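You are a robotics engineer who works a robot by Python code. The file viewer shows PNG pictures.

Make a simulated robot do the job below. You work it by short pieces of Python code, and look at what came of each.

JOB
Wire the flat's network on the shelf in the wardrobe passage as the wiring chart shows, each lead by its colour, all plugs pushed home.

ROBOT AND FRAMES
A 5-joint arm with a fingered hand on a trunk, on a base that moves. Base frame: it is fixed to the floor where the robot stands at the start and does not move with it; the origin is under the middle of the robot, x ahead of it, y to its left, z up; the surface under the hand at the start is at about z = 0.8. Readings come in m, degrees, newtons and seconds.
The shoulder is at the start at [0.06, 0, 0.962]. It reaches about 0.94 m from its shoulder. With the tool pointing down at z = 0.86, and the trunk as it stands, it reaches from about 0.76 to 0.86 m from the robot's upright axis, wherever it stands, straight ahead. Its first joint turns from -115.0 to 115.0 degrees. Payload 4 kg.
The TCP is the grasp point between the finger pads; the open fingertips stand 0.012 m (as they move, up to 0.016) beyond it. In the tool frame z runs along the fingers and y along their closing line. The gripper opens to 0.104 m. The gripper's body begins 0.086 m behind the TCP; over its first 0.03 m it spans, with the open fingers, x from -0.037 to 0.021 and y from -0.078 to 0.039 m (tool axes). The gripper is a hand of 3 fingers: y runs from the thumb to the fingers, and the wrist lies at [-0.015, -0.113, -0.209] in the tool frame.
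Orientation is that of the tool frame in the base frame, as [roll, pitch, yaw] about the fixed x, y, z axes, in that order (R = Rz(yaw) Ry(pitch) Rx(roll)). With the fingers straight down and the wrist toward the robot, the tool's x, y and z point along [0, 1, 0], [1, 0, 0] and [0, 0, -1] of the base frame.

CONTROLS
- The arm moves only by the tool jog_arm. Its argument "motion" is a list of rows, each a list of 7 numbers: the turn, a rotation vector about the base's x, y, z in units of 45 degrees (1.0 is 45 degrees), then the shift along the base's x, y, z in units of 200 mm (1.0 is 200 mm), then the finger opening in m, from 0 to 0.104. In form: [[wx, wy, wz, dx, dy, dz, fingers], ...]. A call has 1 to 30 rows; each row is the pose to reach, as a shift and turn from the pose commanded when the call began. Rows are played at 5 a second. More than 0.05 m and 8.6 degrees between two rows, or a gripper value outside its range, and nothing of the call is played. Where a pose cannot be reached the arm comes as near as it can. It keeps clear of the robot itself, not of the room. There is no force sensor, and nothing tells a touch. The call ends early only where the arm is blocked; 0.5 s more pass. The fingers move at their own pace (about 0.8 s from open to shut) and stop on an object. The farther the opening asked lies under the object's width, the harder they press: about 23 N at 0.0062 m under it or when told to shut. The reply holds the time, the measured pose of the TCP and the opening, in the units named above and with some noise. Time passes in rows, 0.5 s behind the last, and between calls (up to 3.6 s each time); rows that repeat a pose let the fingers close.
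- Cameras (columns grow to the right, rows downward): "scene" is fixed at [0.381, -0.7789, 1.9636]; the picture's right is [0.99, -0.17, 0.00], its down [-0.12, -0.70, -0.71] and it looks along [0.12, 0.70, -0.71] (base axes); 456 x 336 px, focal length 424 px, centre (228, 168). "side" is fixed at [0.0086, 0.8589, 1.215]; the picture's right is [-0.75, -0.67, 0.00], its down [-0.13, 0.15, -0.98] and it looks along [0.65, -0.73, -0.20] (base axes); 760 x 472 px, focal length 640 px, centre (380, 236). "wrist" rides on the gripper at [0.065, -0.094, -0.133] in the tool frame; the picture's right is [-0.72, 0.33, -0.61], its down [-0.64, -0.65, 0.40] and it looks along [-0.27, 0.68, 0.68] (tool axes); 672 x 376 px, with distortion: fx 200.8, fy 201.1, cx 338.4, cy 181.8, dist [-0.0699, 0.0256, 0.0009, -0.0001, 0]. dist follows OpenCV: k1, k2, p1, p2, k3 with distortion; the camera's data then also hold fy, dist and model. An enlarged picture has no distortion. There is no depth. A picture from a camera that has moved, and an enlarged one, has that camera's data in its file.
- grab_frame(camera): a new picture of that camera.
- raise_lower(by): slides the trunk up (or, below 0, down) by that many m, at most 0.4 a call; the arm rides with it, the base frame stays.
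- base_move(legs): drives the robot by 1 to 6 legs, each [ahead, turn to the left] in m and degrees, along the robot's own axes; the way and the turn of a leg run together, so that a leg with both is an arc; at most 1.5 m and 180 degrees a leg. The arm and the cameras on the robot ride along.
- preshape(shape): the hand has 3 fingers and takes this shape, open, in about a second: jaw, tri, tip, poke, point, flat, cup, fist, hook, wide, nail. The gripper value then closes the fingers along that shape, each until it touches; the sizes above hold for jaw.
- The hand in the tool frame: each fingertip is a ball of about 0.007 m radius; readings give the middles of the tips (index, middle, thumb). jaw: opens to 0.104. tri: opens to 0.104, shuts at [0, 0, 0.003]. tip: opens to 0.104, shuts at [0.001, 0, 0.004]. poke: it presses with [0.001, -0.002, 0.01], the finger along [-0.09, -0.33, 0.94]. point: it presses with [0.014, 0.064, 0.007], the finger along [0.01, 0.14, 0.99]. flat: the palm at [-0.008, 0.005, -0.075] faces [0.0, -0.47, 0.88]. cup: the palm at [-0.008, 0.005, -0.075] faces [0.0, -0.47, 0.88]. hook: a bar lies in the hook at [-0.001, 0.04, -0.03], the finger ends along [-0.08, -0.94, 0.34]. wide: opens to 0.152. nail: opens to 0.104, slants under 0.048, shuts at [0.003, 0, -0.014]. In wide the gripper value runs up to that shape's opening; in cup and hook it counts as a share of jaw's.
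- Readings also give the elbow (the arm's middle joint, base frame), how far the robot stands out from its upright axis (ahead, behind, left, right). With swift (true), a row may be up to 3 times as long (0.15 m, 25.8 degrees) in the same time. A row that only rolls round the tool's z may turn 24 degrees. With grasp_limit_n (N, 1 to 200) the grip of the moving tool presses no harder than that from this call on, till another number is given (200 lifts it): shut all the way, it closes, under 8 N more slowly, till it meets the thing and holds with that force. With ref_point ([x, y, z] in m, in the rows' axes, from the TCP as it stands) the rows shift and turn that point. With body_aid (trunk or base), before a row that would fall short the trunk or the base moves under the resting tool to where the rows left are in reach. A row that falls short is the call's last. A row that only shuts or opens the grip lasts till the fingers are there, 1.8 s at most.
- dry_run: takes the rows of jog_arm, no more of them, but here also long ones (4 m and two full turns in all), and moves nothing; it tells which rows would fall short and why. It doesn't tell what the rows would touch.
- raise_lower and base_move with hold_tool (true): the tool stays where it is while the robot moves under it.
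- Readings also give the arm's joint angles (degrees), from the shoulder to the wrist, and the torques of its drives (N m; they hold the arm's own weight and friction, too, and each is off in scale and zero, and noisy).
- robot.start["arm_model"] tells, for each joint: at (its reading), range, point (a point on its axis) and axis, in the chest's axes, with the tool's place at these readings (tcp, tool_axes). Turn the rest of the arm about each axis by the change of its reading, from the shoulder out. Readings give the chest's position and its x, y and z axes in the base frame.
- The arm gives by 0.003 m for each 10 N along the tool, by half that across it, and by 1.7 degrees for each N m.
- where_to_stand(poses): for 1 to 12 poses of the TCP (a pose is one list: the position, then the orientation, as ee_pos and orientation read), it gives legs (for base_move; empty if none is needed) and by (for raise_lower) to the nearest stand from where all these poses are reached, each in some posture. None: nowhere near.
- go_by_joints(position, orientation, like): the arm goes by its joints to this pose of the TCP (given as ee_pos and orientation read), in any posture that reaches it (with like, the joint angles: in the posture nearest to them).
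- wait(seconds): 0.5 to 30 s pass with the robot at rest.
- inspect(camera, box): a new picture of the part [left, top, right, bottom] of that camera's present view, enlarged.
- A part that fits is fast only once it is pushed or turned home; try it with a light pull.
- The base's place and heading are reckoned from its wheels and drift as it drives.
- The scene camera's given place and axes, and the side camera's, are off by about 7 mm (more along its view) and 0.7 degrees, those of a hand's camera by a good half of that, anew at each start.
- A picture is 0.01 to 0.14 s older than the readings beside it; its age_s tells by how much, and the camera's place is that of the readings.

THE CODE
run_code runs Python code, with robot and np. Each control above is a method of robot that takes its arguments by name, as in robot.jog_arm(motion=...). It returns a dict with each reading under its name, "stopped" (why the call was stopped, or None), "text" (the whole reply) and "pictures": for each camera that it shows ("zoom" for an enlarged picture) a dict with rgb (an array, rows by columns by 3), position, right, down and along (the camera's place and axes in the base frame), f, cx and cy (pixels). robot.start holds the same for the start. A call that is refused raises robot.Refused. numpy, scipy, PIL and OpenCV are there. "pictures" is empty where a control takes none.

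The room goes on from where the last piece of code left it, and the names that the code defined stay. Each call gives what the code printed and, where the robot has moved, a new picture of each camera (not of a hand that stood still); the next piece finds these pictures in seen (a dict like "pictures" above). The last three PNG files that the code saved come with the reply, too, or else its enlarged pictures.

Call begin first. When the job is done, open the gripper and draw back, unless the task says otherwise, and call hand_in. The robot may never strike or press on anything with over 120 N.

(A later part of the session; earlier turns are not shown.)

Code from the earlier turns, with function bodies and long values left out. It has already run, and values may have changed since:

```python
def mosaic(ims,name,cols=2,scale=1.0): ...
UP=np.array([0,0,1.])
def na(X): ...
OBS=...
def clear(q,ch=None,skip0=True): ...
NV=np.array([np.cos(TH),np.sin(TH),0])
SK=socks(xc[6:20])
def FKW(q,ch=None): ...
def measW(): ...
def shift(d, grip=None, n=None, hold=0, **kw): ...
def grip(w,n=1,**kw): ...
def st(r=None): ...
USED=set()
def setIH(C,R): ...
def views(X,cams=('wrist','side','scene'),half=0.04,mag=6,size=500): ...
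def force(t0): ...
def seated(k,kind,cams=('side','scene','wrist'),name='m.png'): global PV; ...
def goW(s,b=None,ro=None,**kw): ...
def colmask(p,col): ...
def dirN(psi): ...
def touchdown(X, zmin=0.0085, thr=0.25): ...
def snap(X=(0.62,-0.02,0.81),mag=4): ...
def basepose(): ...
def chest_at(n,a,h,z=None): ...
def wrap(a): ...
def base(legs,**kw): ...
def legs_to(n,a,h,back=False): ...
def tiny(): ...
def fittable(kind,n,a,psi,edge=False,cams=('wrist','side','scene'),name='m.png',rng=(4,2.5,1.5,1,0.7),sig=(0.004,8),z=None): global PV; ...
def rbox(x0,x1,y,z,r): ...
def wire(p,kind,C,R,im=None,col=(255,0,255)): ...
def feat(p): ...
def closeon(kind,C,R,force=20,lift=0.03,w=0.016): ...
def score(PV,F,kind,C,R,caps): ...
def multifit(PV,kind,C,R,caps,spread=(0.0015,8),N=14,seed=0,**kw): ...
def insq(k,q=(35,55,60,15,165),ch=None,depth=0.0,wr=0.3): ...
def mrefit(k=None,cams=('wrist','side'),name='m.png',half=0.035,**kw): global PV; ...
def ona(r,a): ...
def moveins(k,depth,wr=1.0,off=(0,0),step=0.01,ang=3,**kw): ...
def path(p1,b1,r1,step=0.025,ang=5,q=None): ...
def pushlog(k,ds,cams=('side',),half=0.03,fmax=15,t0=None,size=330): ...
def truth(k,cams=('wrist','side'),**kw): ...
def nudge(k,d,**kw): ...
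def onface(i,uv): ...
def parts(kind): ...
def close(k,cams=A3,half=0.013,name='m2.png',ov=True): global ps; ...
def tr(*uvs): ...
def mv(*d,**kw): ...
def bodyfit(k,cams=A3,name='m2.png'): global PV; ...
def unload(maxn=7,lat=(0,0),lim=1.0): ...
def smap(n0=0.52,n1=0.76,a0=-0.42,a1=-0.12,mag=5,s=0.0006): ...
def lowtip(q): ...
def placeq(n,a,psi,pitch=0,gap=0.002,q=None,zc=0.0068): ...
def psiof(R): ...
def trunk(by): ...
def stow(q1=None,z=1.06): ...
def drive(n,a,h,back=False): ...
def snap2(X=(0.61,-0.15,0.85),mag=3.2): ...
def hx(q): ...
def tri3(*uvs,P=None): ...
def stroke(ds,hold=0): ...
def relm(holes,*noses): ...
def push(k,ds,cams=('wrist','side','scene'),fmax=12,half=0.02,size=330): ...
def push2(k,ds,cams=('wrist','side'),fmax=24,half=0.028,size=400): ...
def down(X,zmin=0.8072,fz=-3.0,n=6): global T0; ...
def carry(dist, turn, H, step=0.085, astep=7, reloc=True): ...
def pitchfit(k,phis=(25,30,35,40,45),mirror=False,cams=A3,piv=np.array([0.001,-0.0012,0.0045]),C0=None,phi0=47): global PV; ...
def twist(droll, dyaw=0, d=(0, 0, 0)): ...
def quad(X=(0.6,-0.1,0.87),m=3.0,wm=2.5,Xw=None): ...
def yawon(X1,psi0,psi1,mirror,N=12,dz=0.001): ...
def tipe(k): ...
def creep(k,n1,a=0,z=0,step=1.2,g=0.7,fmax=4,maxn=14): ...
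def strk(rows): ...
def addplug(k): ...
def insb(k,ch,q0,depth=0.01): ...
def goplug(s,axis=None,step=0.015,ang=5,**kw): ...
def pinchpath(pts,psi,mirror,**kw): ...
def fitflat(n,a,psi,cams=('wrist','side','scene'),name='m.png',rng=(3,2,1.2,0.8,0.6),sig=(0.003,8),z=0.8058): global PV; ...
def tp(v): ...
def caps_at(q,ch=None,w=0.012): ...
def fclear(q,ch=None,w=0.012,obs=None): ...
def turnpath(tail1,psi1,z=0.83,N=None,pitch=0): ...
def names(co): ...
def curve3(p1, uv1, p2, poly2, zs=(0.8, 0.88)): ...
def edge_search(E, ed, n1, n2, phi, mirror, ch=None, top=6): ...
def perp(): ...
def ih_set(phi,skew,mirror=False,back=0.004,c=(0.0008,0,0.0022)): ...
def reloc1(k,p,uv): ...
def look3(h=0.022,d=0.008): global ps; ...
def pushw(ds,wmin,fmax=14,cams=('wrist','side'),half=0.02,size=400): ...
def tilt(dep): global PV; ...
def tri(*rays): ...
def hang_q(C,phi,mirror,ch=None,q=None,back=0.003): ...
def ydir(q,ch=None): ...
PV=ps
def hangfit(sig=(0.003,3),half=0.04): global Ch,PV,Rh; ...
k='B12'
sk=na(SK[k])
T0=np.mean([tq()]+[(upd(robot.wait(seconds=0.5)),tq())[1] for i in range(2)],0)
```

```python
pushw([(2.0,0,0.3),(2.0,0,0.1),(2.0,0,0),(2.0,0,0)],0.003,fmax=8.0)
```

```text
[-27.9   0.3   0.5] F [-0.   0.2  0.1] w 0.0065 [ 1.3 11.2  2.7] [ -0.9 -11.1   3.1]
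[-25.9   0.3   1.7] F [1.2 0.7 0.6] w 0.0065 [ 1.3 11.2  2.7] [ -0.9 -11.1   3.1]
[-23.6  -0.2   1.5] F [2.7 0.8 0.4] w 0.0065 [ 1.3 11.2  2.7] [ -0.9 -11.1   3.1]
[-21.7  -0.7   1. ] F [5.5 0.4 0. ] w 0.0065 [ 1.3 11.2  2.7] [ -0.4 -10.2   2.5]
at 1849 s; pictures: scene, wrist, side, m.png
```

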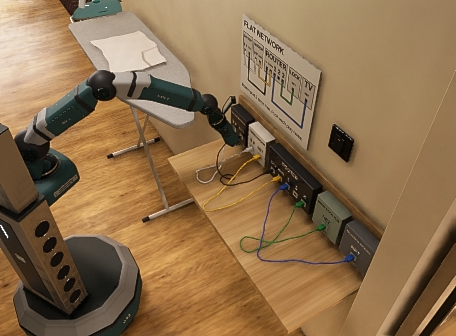

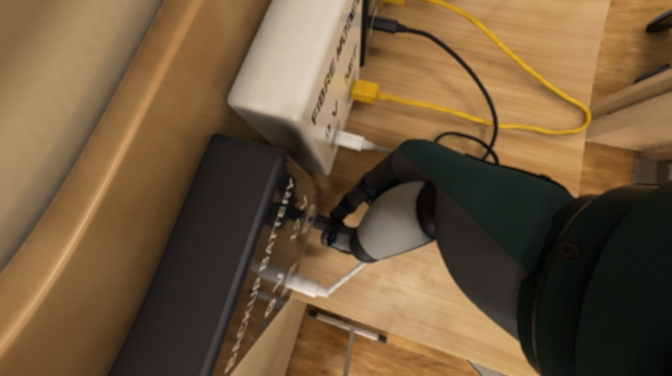

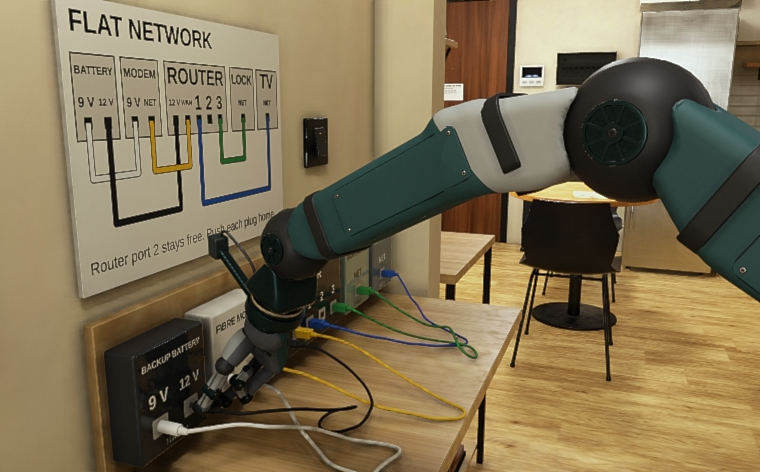

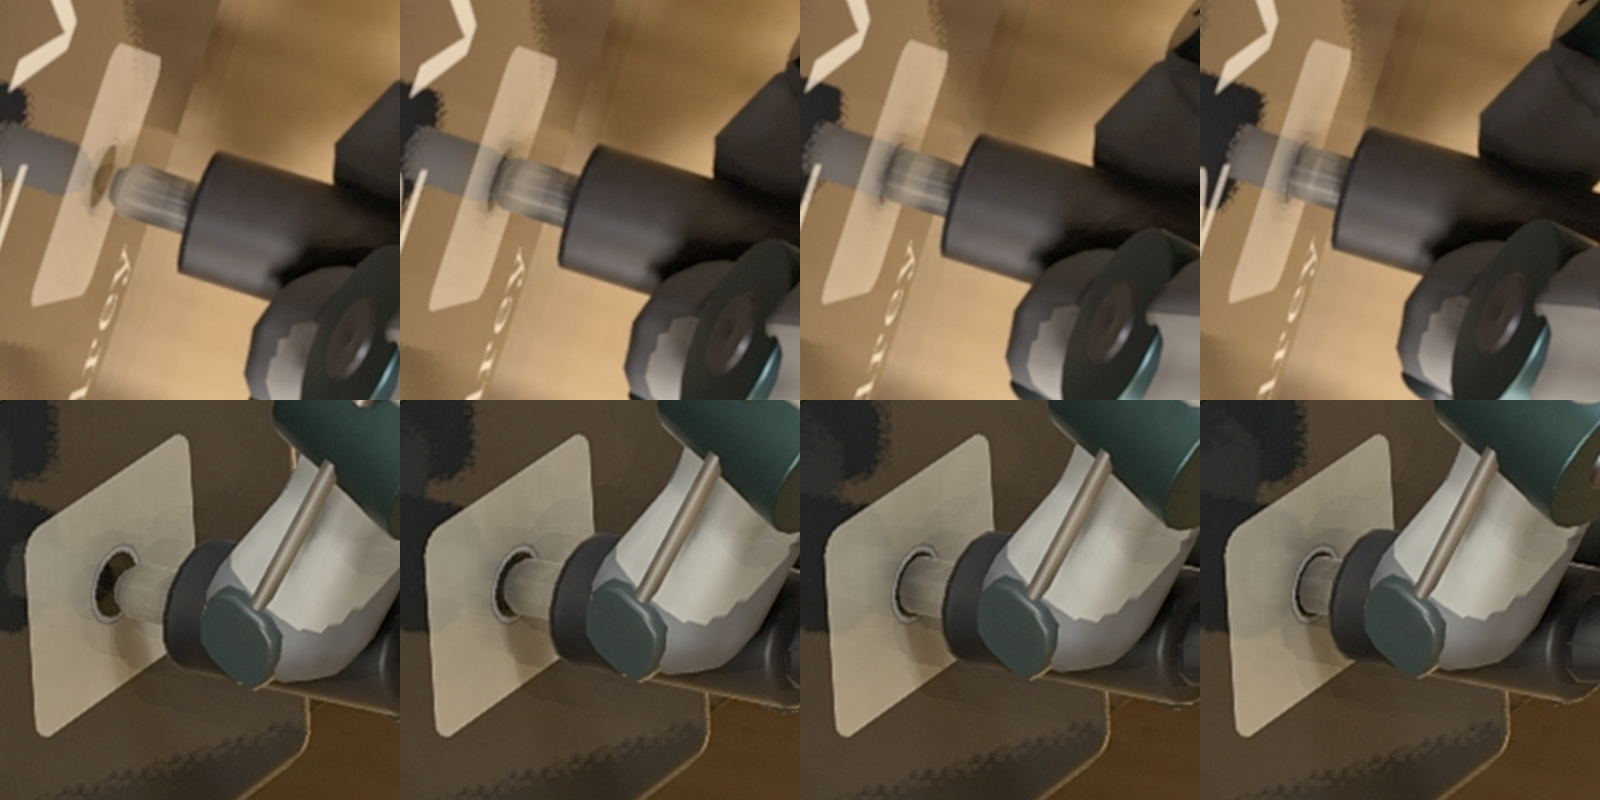

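```python
grip(0,grasp_limit_n=18); st(); print(force(T0).round(1))
C,R=tilt(0.004); setIH(C,R); perp()
mosaic([p['rgb'] for p in PV],'m2.png',3)
```

```text
pinch [0.7532 0.2201 0.8648] w 0.0061 tips [[1.3, 11.2, 2.7], [-0.6, -9.1, 2.8]] tq [ -1.51 -15.21 -10.49  -1.29  -0.02] 
[3.6 1.1 0.5]
n,a,z [0.7561 0.2204 0.8635] psi 3.1 pitch -1.3 roll -3.5 [-18.6  -0.9  -0.4]
n,a,z [0.7561 0.2204 0.8635] psi 3.1 pitch -1.3 roll -3.5 | in hand: C [1.7 0.4 7.2] phi 34.3 skew -6.2
offset mm 2.9, centre ahead of tips 3.7
at 1849 s; pictures: scene, wrist, side, m.png, m2.png
```

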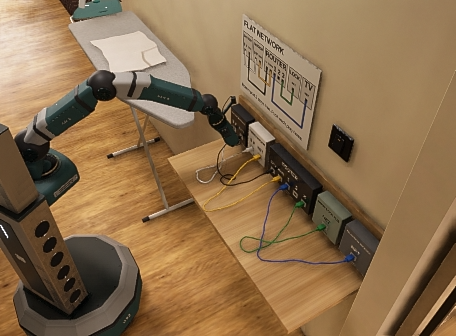

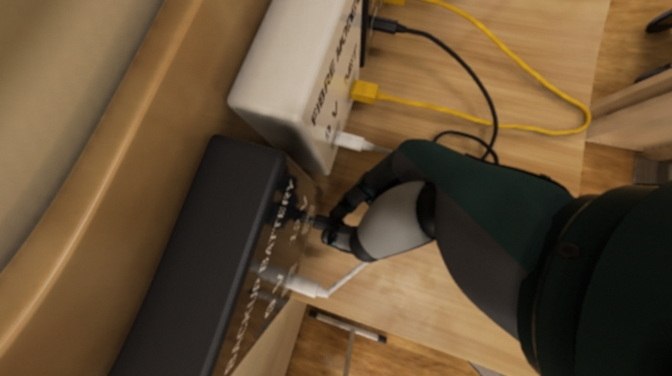

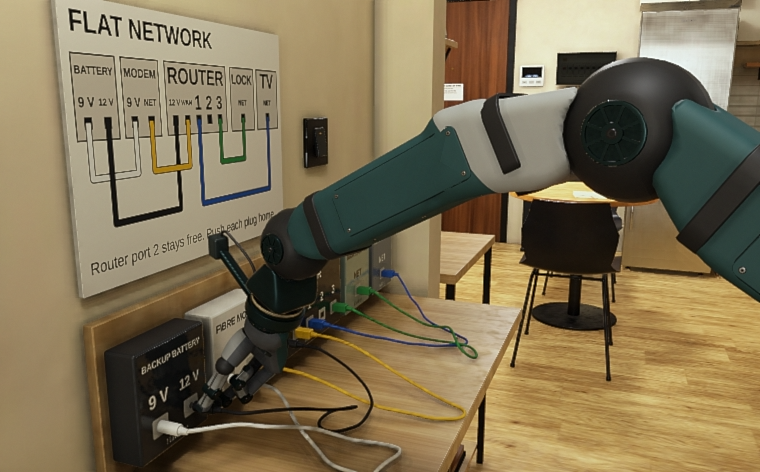

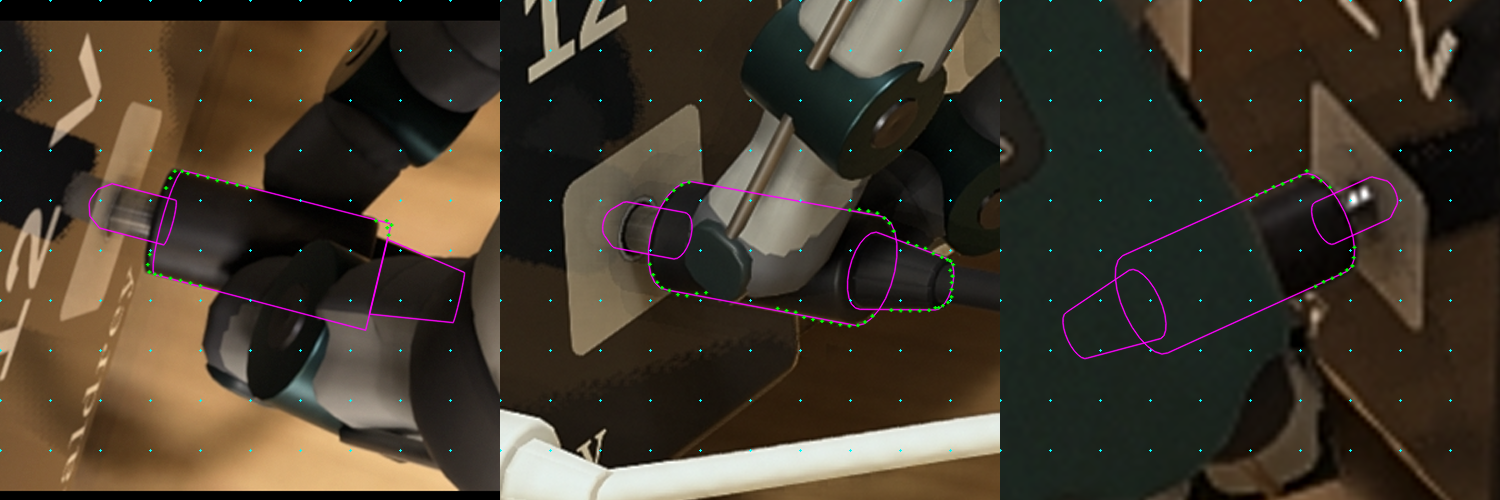

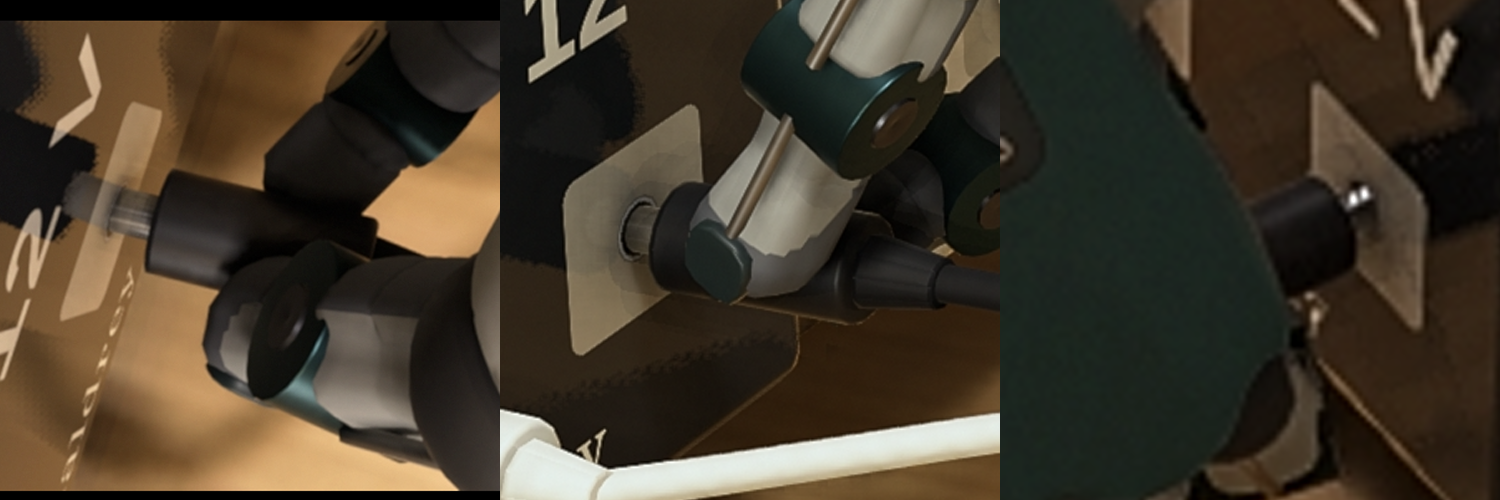

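```python
strk([(0,0.8,0.4)])
grip(0,grasp_limit_n=23); st()
pushw([(1.5,0.5,0.3),(1.5,0.4,0.2),(1.5,0.4,0.2)],0.003,fmax=12.0)
```

```text
pinch [0.7531 0.2212 0.8644] w 0.006 tips [[1.3, 11.2, 2.7], [-0.6, -9.1, 2.8]] tq [ -2.2  -15.6  -10.17  -1.46  -0.03] 
[-21.8   0.    1. ] F [5.7 2.4 0.5] w 0.0058 [ 1.3 11.2  2.7] [-0.6 -9.1  2.8]
[-22.2  -0.2   2.9] F [7.6 2.8 1.5] w 0.0058 [ 1.3 11.2  2.7] [-0.6 -9.1  2.8]
[-19.9   0.4   2.5] F [8.6 3.8 2.2] w 0.0058 [ 0.9 11.7  4. ] [-0.6 -9.1  2.8]
at 1852 s; pictures: scene, wrist, side, m.png
```

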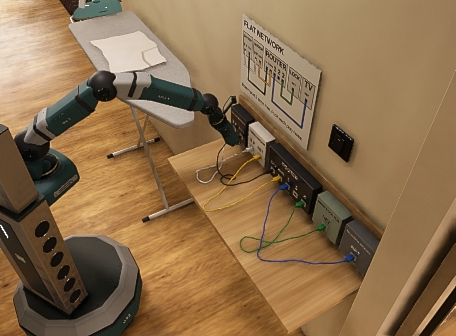

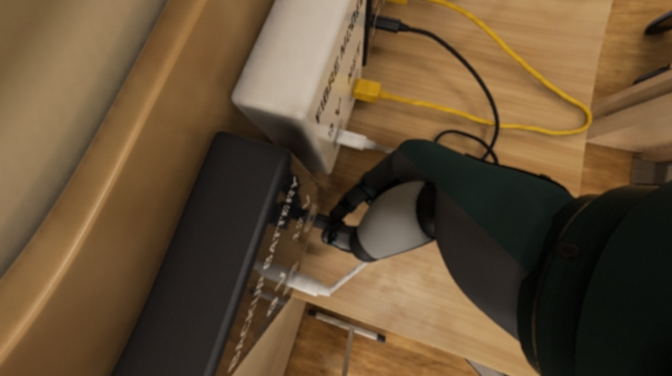

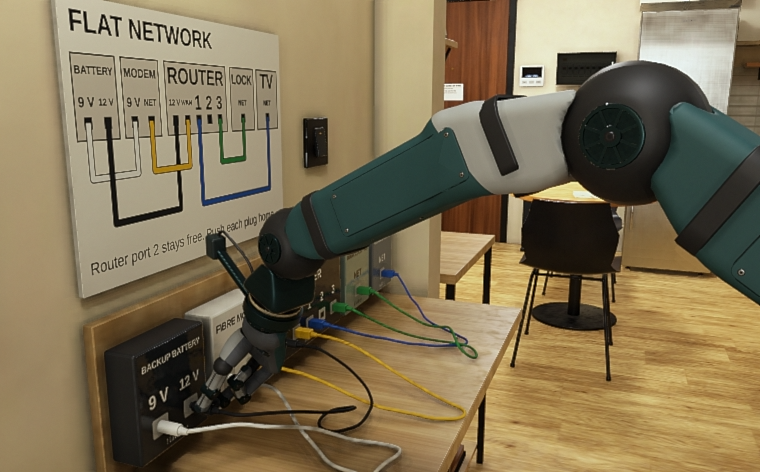

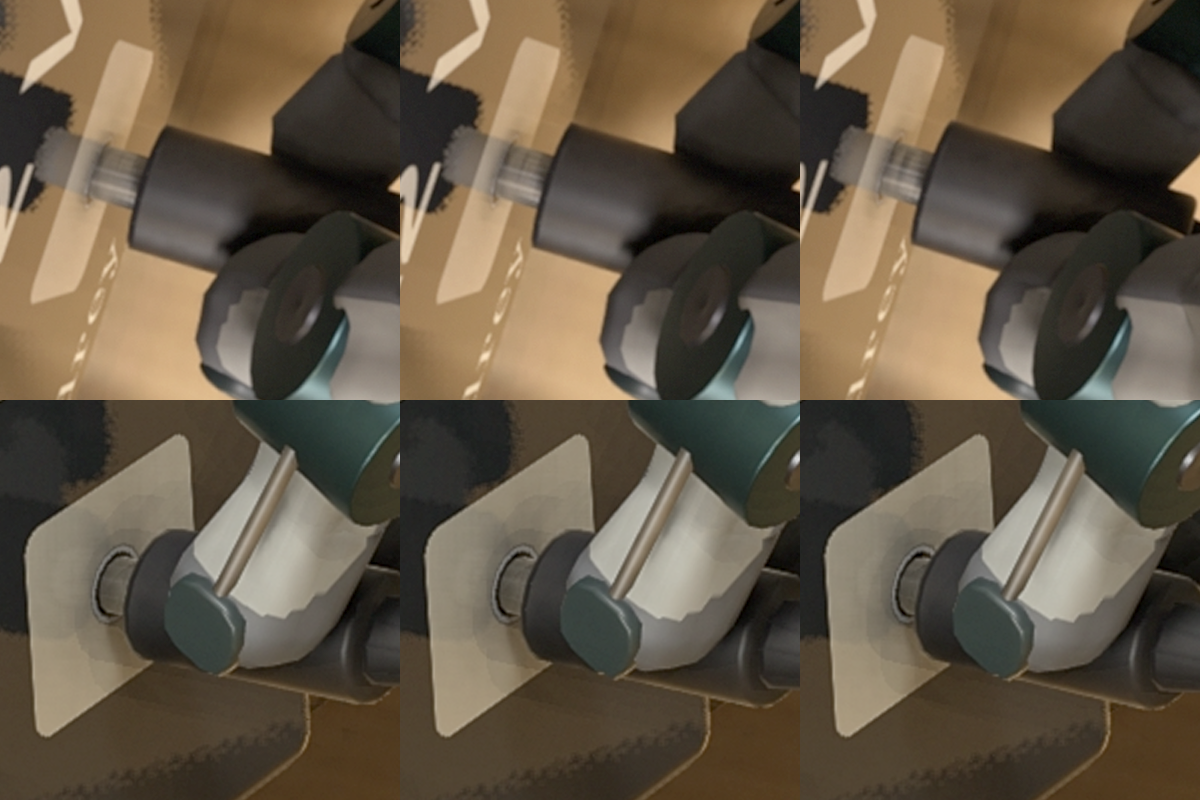

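```python
C,R=tilt(0.006); setIH(C,R); perp()
```

```text
n,a,z [0.7569 0.2216 0.8634] psi -0.4 pitch -1.7 roll -2.9 [-17.8   0.3  -0.4]
n,a,z [0.7569 0.2216 0.8634] psi -0.4 pitch -1.7 roll -2.9 | in hand: C [0.5 1.6 7.7] phi 31.6 skew -3.6
offset mm 3.5, centre ahead of tips 2.5
at 1852 s; pictures: m.png
```

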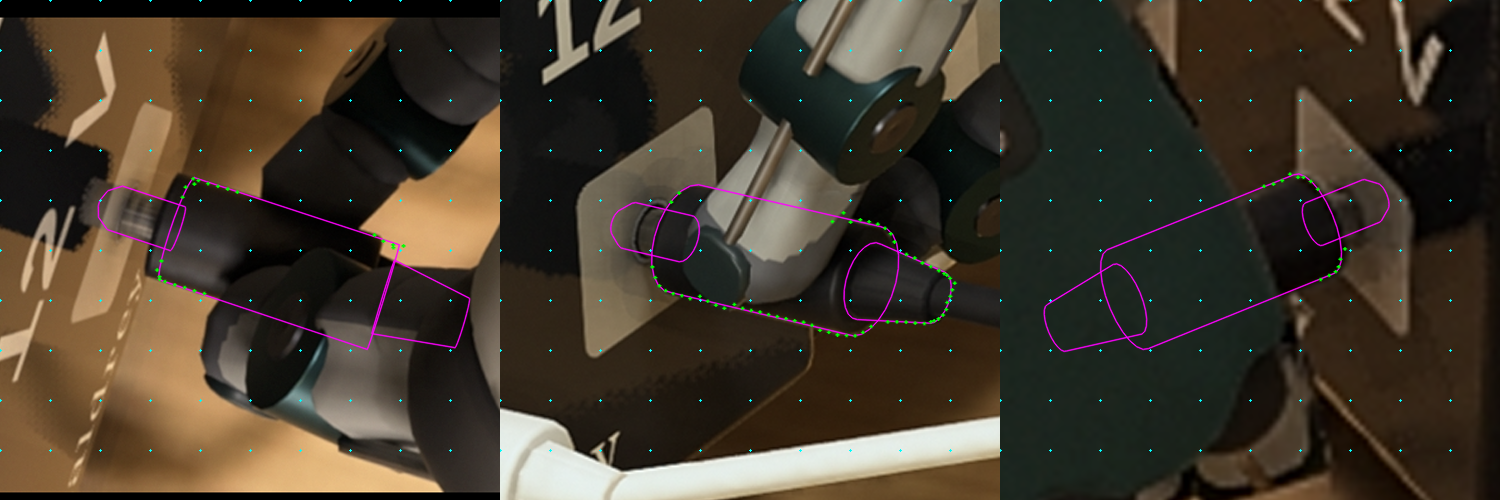

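```python
pushw([(1.5,0.1,0.3),(1.5,0.1,0.3),(1.5,0.1,0.2),(1.5,0.1,0.2)],0.003,fmax=13.5)
```

```text
[-20.7  -0.1   1.6] F [12.4  3.5  0.8] w 0.0058 [ 0.9 11.7  4. ] [-0.6 -9.1  2.8]
[-17.7  -0.2   2.7] F [9.5 3.1 1. ] w 0.006 [ 0.9 11.7  4. ] [ 0.  -8.9  3.1]
[-15.6   0.8   3.7] F [10.5  2.9  1.9] w 0.006 [ 0.9 11.7  4. ] [ 0.  -8.9  3.1]
[-14.8   0.5   2.9] F [12.8  3.5  1.6] w 0.006 [ 0.9 11.7  4. ] [ 0.9 -9.2  2. ]
at 1854 s; pictures: scene, wrist, side, m.png
```

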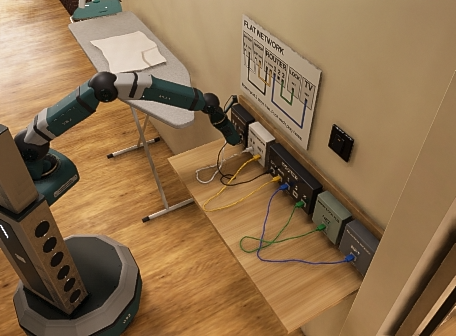

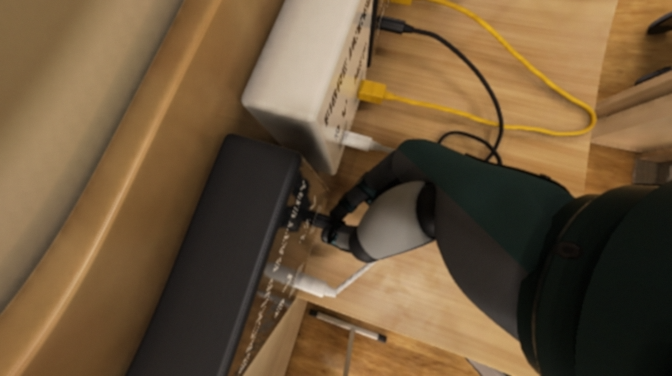

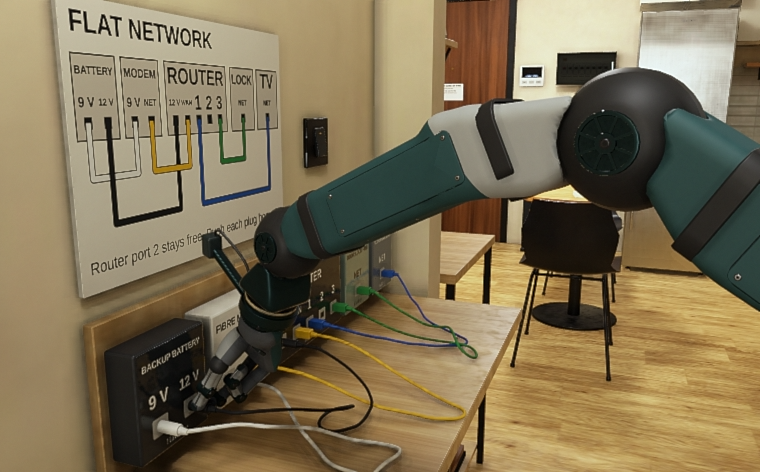

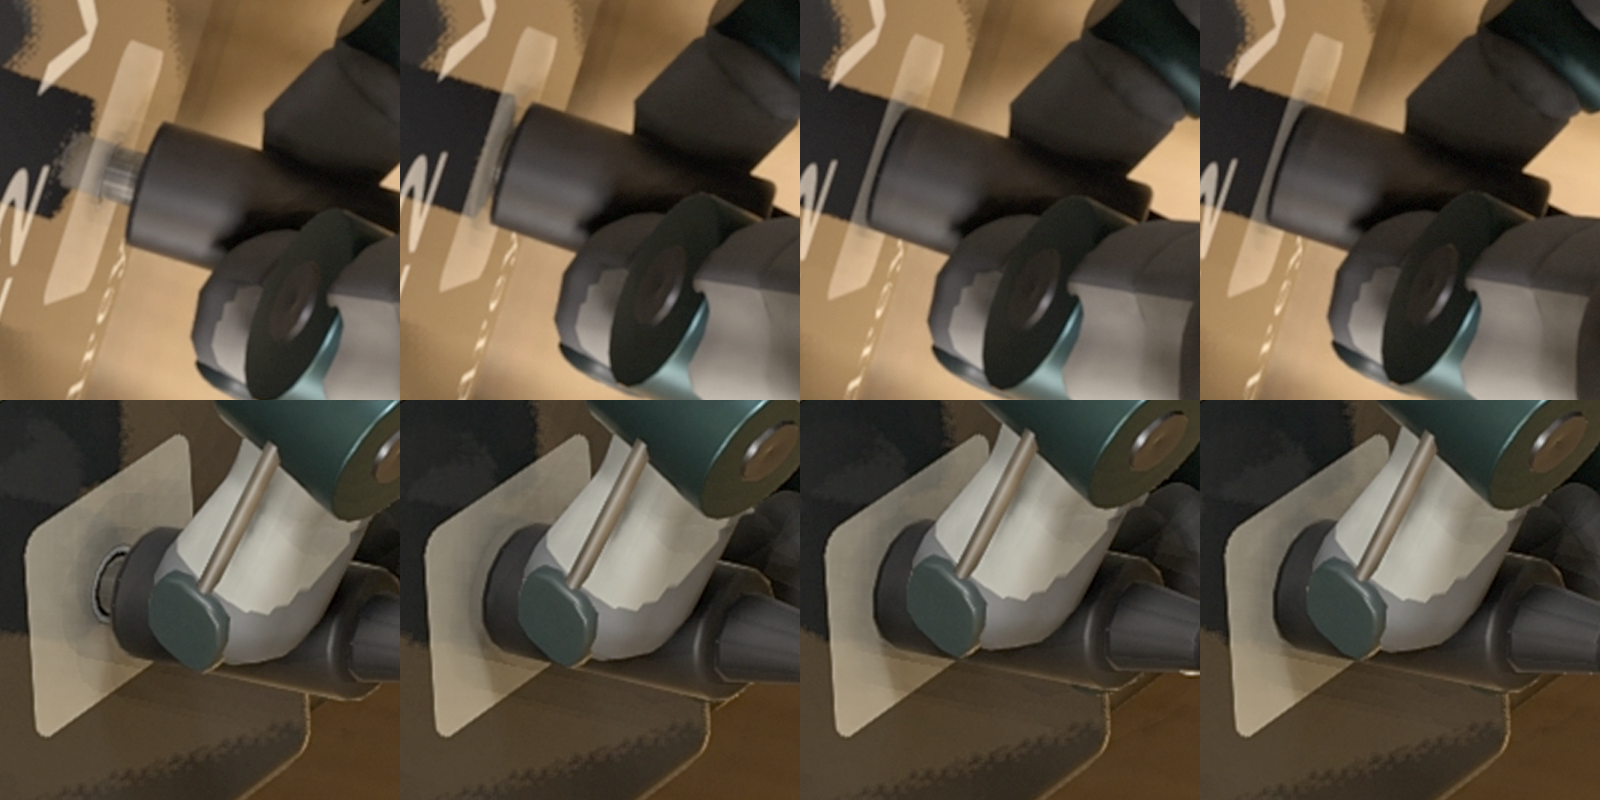

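```python
pushw([(1.2,0,0),(1.0,0,0)],0.003,fmax=14.5)
unload(maxn=9,lat=(-0.3,-0.15)); st()
```

```text
[-15.5  -1.2   2.7] F [15.4  2.2  2.5] w 0.006 [ 0.9 11.7  4. ] [-1.3 -9.1  1.5]
unloaded [-2.5 -0.1  0.4]
pinch [0.7565 0.221  0.865 ] w 0.006 tips [[0.8, 10.2, 4.0], [1.1, -10.5, 3.2]] tq [  0.39 -15.23  -7.77  -0.19  -0.11]
at 1856 s; pictures: scene, wrist, side, m.png
```

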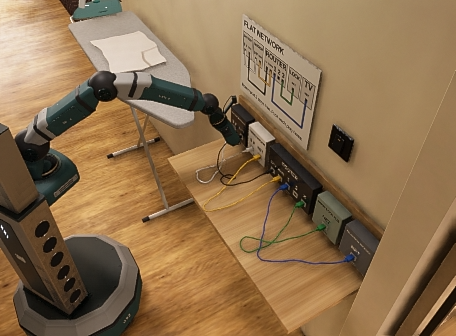

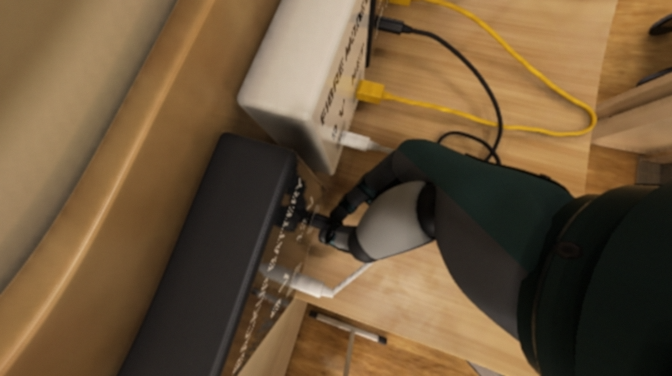

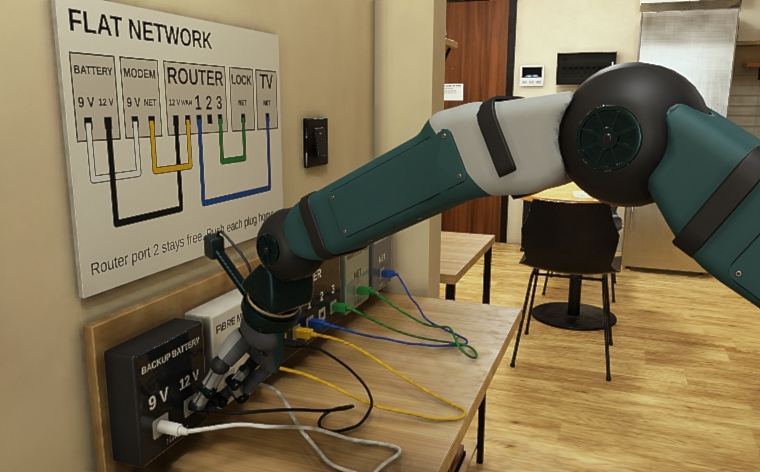

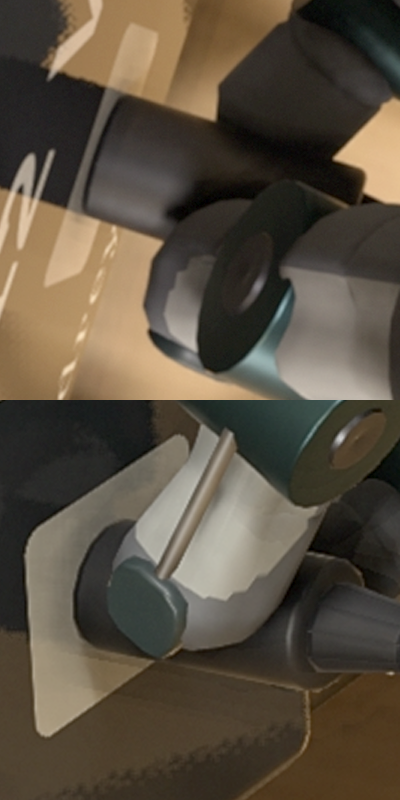

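```python
pa=views(SK[k]-NV*0.010,('wrist','side','scene'),0.02,size=400)
mv(1.0,0,0); print(force(T0).round(1))
grip(0,grasp_limit_n=8); grip(0.016,2); grip(0.021,1)
P_,R_=measW(); shift(-R_[:,2]*0.025,n=5,mincl=-0.006); st()
pb=views(SK[k]-NV*0.010,('wrist','side','scene'),0.02,size=400)
mosaic([np.clip((np.asarray(p['rgb'])/255.)**0.7*255,0,255).astype(np.uint8) for p in pa+pb],'m.png',3)
```

```text
[-0.3  0.9  1.3]
pinch [0.7429 0.2098 0.8835] w 0.0227 tips [[0.0, 17.8, 3.2], [0.0, -18.9, 3.4]] tq [ -0.15 -14.2   -9.33  -0.53  -0.03]
at 1861 s; pictures: scene, wrist, side, m.png
```

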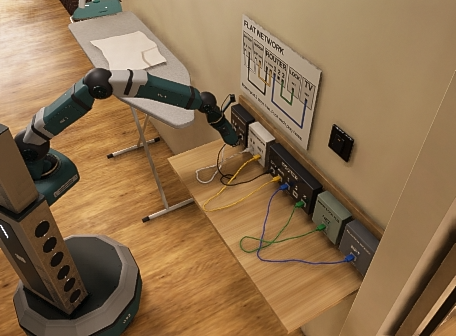

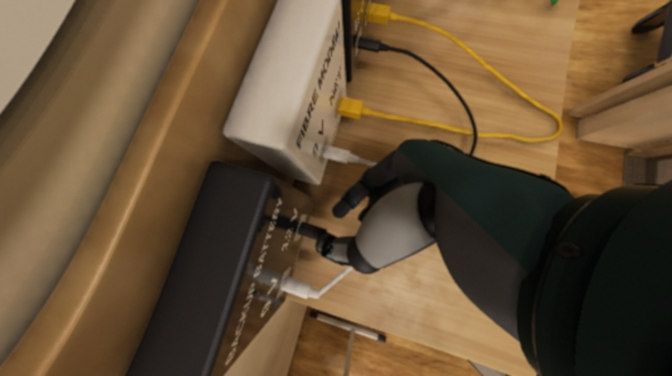

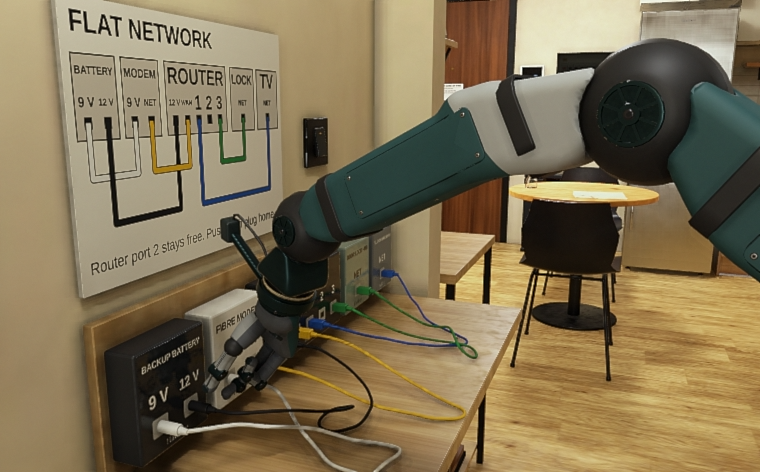

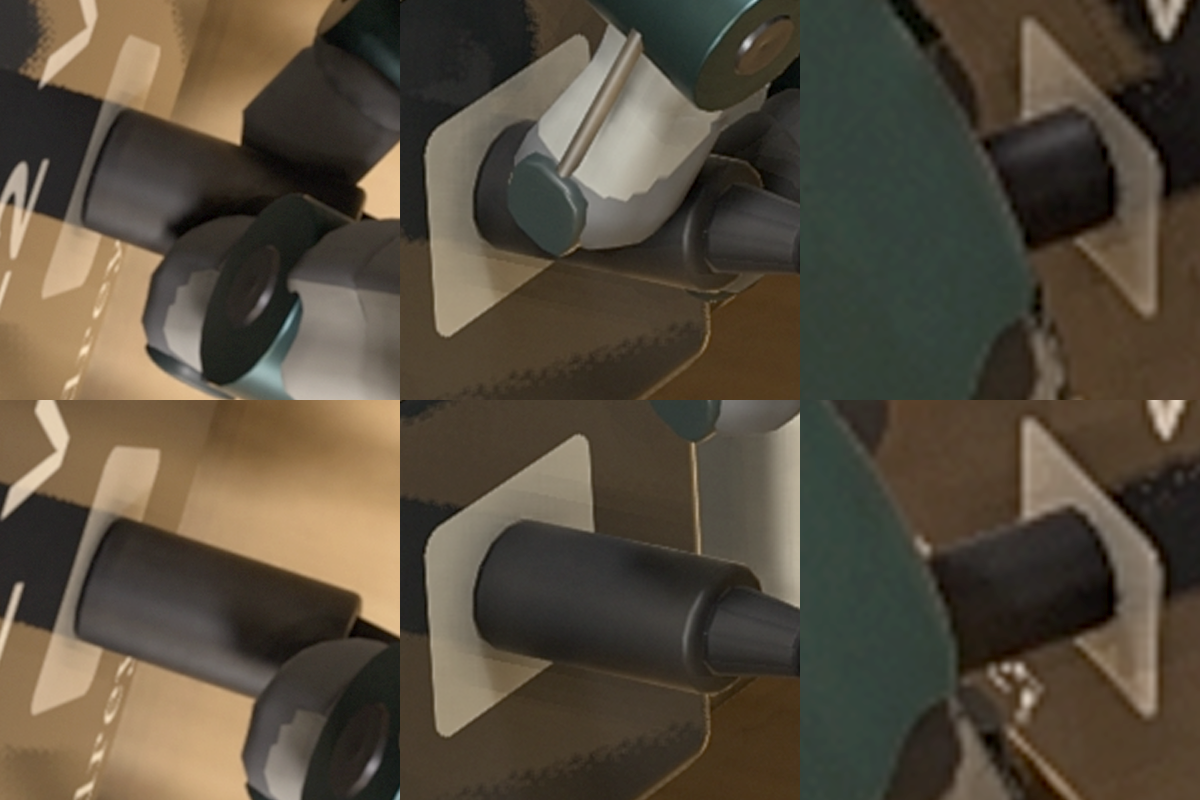

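```python
USED.add('B12') if isinstance(USED,set) else USED.append('B12')
OBS['pB12']=([0.74,sk[1]-0.008,0.857],[0.776,sk[1]+0.008,0.871])
P_,R_=measW(); shift(-R_[:,2]*0.02+UP*0.01,n=3)
goW((0.70,0.17,0.95),62,90,step=0.015)
KK=['B9','B12','M9','MN','R12']
ims=[]
for kk in KK:
    try: ims.append(np.clip((np.asarray(views(SK[kk]-NV*0.010,('wrist',),0.022,size=320)[0]['rgb'])/255.)**0.7*255,0,255).astype(np.uint8))
    except Exception as ex: print(kk,ex); ims.append(np.zeros((320,320,3),np.uint8))
mosaic(ims,'w1.png',5)
goW((0.50,0.20,1.02),60,40); goW((0.36,0.20,1.05),55,20); st()
KK=['B9','B12','M9','MN','R12','RW','R1','R3','LK','TV']
for cam in ('side','scene'):
    mosaic([np.clip((np.asarray(views(SK[kk]-NV*0.010,(cam,),0.024,size=320)[0]['rgb'])/255.)**0.7*255,0,255).astype(np.uint8) for kk in KK],cam+'_all.png',5)
```

```text
Traceback (most recent call last):
  File "code460", line 12, in <module>
    goW((0.50,0.20,1.02),60,40); goW((0.36,0.20,1.05),55,20); st()
                                 ~~~^^^^^^^^^^^^^^^^^^^^^^^^
  File "code48", line 5, in goW
    r=go(toO(xyz(s)),b,ro,**kw); sync(); return r
  File "code10", line 47, in go
    return playq(path(np.asarray(p1,float)-off,b1,r1,step,ang),grip,**kw)
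                 ~~~~^^^^^^^^^^^^^^^^^^^^^^^^^^^^^^^^^^^^^^^^^
  File "code70", line 6, in path
    if e>1e-4: raise Exception('unreachable %s %s'%(qe,e))
               ^^^^^^^^^^^^^^^^^^^^^^^^^^^^^^^^^^^^^^^^^^^
Exception: unreachable [ 67.1944 -18.     127.0153  35.9905  20.    ] 0.015548864299138666
at 1866 s; pictures: scene, wrist, side, w1.png
```

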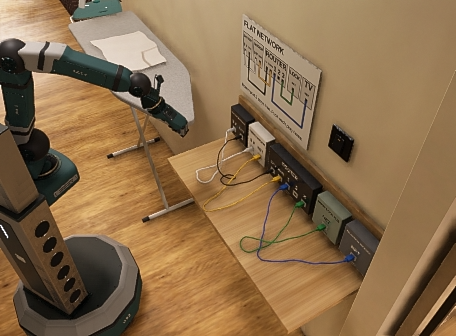

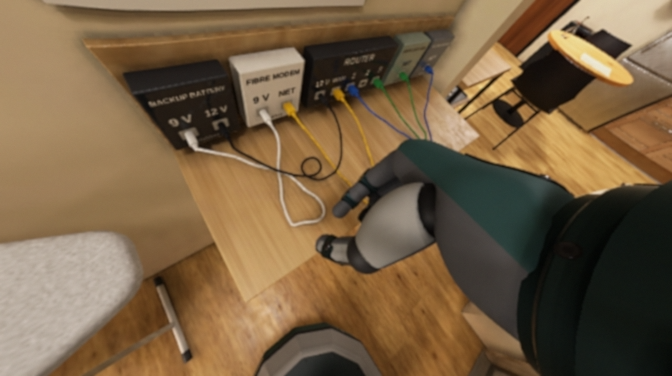

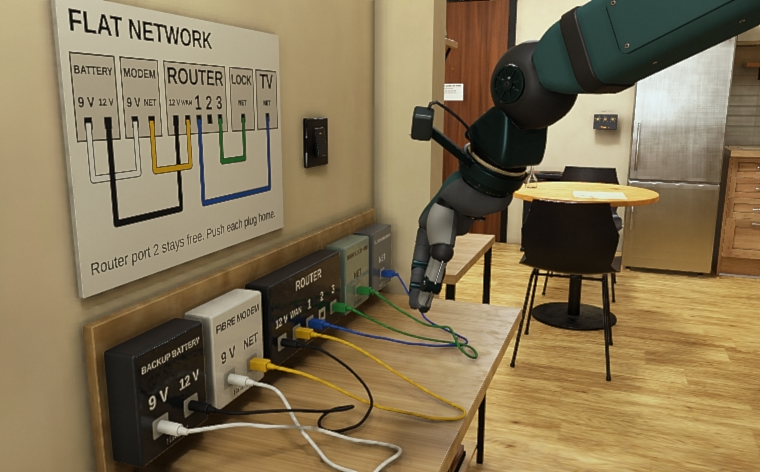

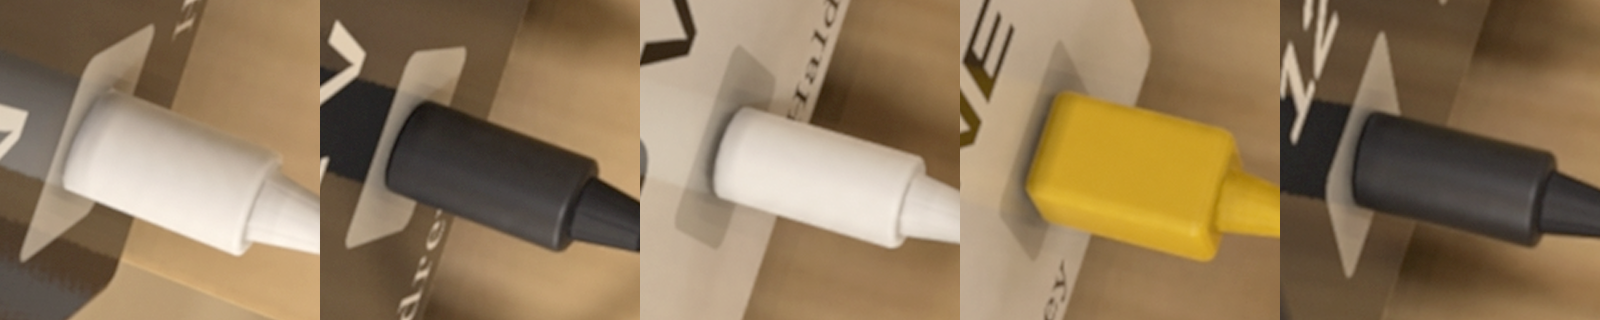

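```python
KK=['B9','B12','M9','MN','R12','RW','R1','R3','LK','TV']
for kk in KK:
    try: seated(kk,'bar' if kk in('B9','B12','M9','R12') else 'net',cams=('side','scene'),name='tmp.png')
    except Exception as ex: print(kk,ex)
for cam in ('side','scene'):
    mosaic([np.clip((np.asarray(views(SK[kk]-NV*0.010,(cam,),0.024,size=320)[0]['rgb'])/255.)**0.7*255,0,255).astype(np.uint8) for kk in KK],cam+'_all.png',5)
```

```text
B9 gap mm -0.1 [-12.9   0.4  -0. ] n,a,z [0.7618 0.2759 0.8638] psi -0.7 pitch -0.7 roll 2.4
B12 gap mm -0.1 [-12.9   0.7   0.2] n,a,z [0.7618 0.222  0.864 ] psi -1.8 pitch 0.1 roll -2.9
M9 gap mm 0.7 [-13.7   0.4  -0.2] n,a,z [0.761  0.1404 0.8636] psi -0.3 pitch -1.2 roll -1.3
MN gap mm -0.2 [-12.8  -0.3  -0.3] n,a,z [0.7619 0.0855 0.8635] psi 0.1 pitch 0.1 roll -4.3
R12 gap mm -0.1 [-12.9   0.5  -0.1] n,a,z [0.7618 0.0002 0.8637] psi -1.4 pitch -0.3 roll -0.9
RW gap mm 0.3 [-13.3   0.4   0.3] n,a,z [ 0.7614 -0.0459  0.8641] psi 0.1 pitch -0.7 roll -5.5
R1 gap mm -0.3 [-12.7   0.6   0.4] n,a,z [ 0.762  -0.0918  0.8642] psi 0.1 pitch 0.5 roll -1.5
R3 gap mm -0.5 [-12.5   0.4   0.4] n,a,z [ 0.7622 -0.1841  0.8642] psi 0.3 pitch -0.5 roll -3.8
LK gap mm -0.9 [-12.1   0.   -0.3] n,a,z [ 0.7626 -0.2976  0.8636] psi -1.7 pitch 0.3 roll -1.3
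TV gap mm -0.6 [-12.4   0.5  -0.1] n,a,z [ 0.7623 -0.4321  0.8638] psi -0.3 pitch 0.1 roll -3.4
at 1866 s; pictures: tmp.png, side_all.png, scene_all.png
```

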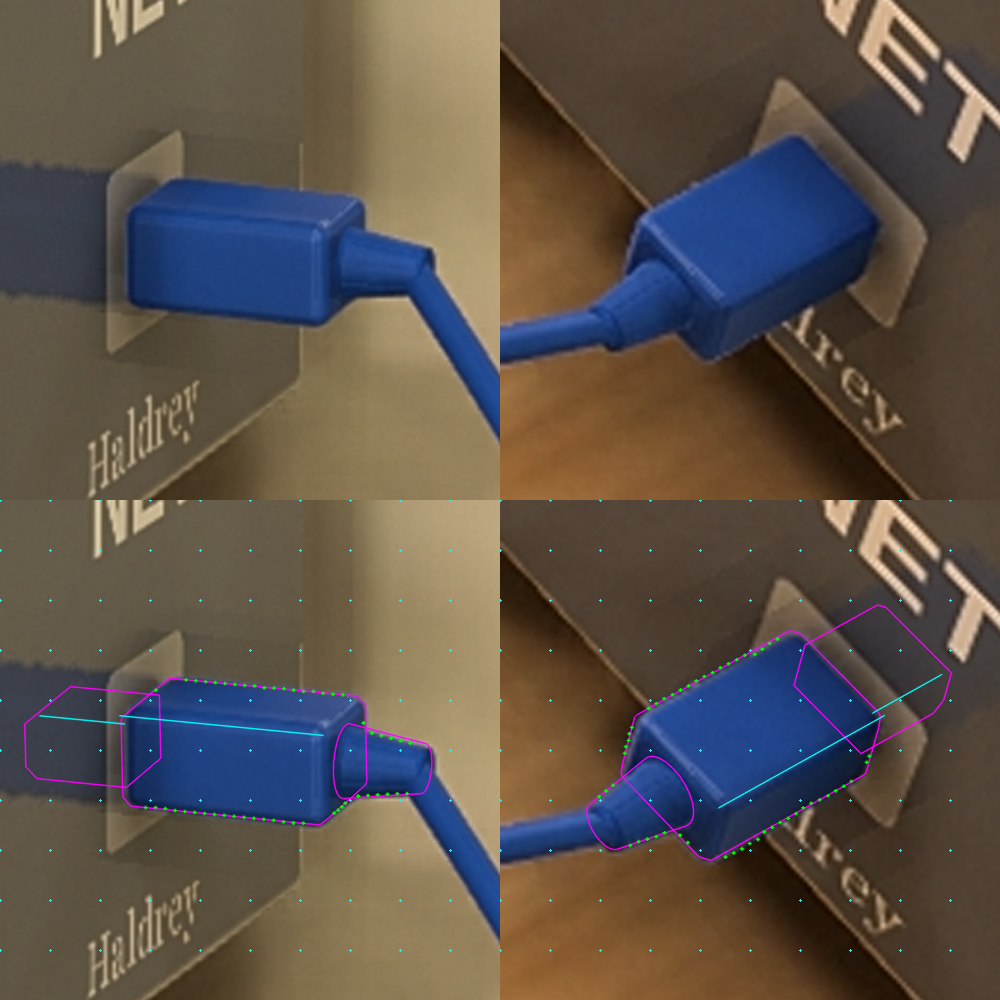

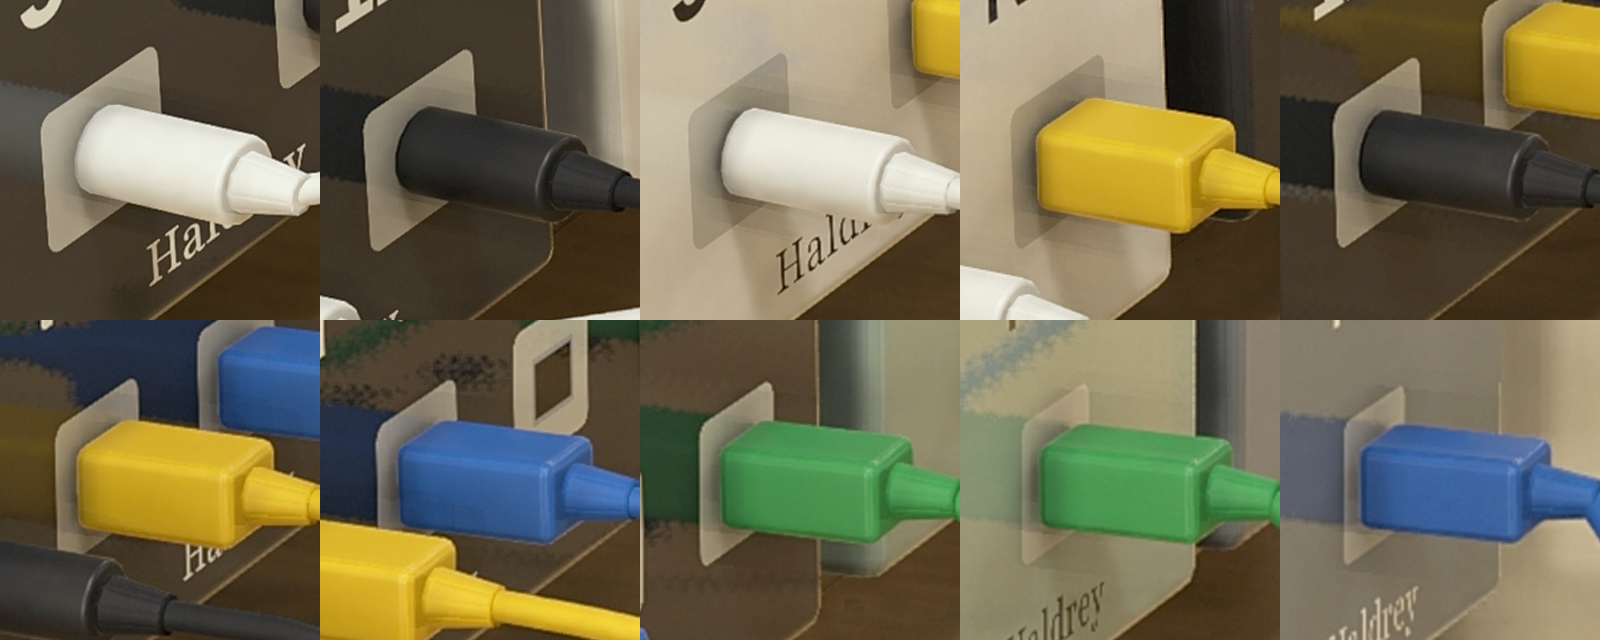

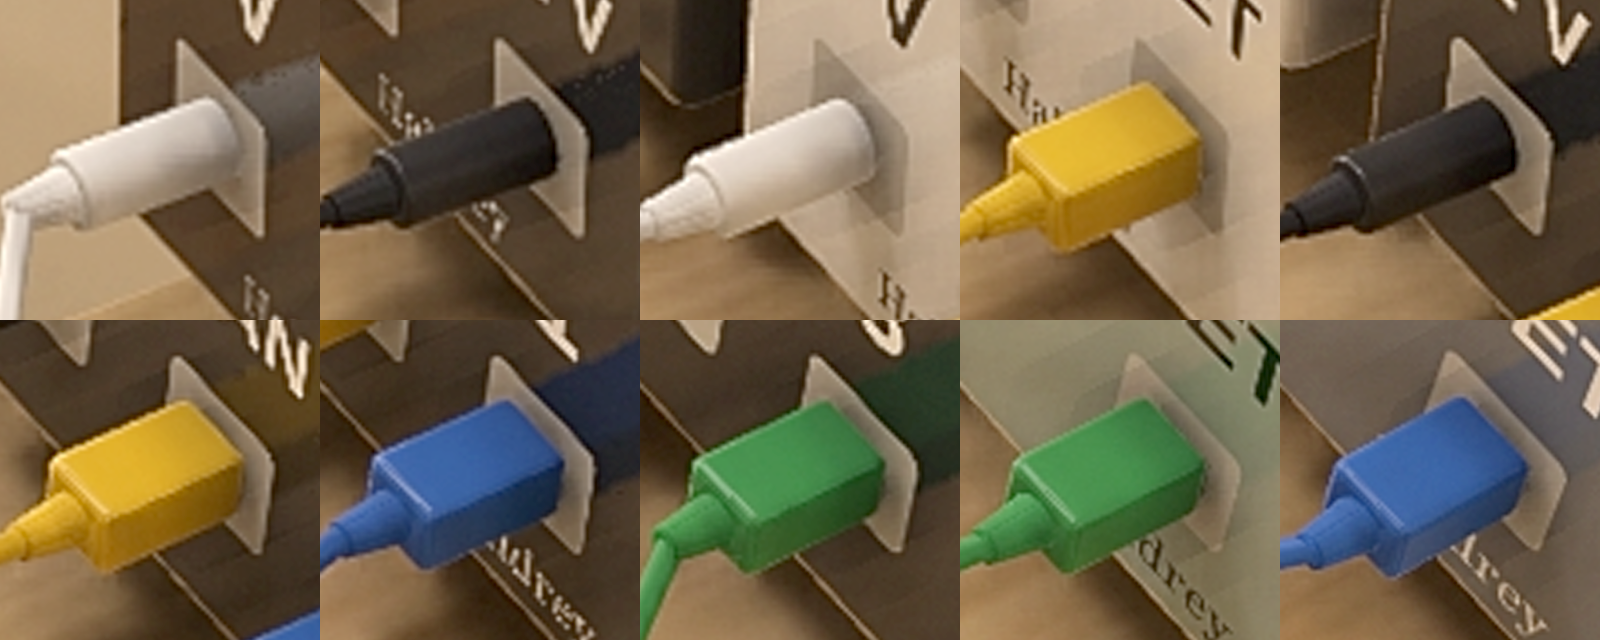

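```python
k='M9'; sk=na(SK[k]); pM9=OBS.pop('pM9')
OBS['pYs']=([0.70,0.066,0.85],[0.742,0.09,0.868])
for phi in (25,33,40):
    ih_set(phi,0,False,back=0.004,c=(0.0003,0,0.0039))
    q,e=insb(k,None,[55,48,70,35,85],0.0093); print(phi,q.round(1),round(e,2),'yincl %.0f'%np.degrees(np.arcsin(-FKW(q)[1][2,1])),fclear(q,None,0.022),clear(q))
```

```text
25 [53.7 59.5 46.1 52.9 80.7] 0.0 yincl 31 {'pMN': (-6.1, 'i2'), 'pYs': (-2.6, 'm3'), 'dev': (9.5, 'i1')} (np.float64(-0.0045), 'h1', 'pMN')
33 [53.7 53.4 59.8 38.6 85.2] 0.0 yincl 30 {'pMN': (-5.8, 'i2'), 'pYs': (-2.3, 'm3'), 'dev': (9.4, 'i1')} (np.float64(-0.0037), 'h1', 'pMN')
40 [53.6 50.1 68.5 27.5 89.3] 0.0 yincl 30 {'pMN': (-5.1, 'i2'), 'pYs': (-2.4, 'i3'), 'dev': (9.3, 'i1')} (np.float64(-0.0015), 'h1', 'pYs')
at 1866 s; pictures: none, as the robot has not moved
```

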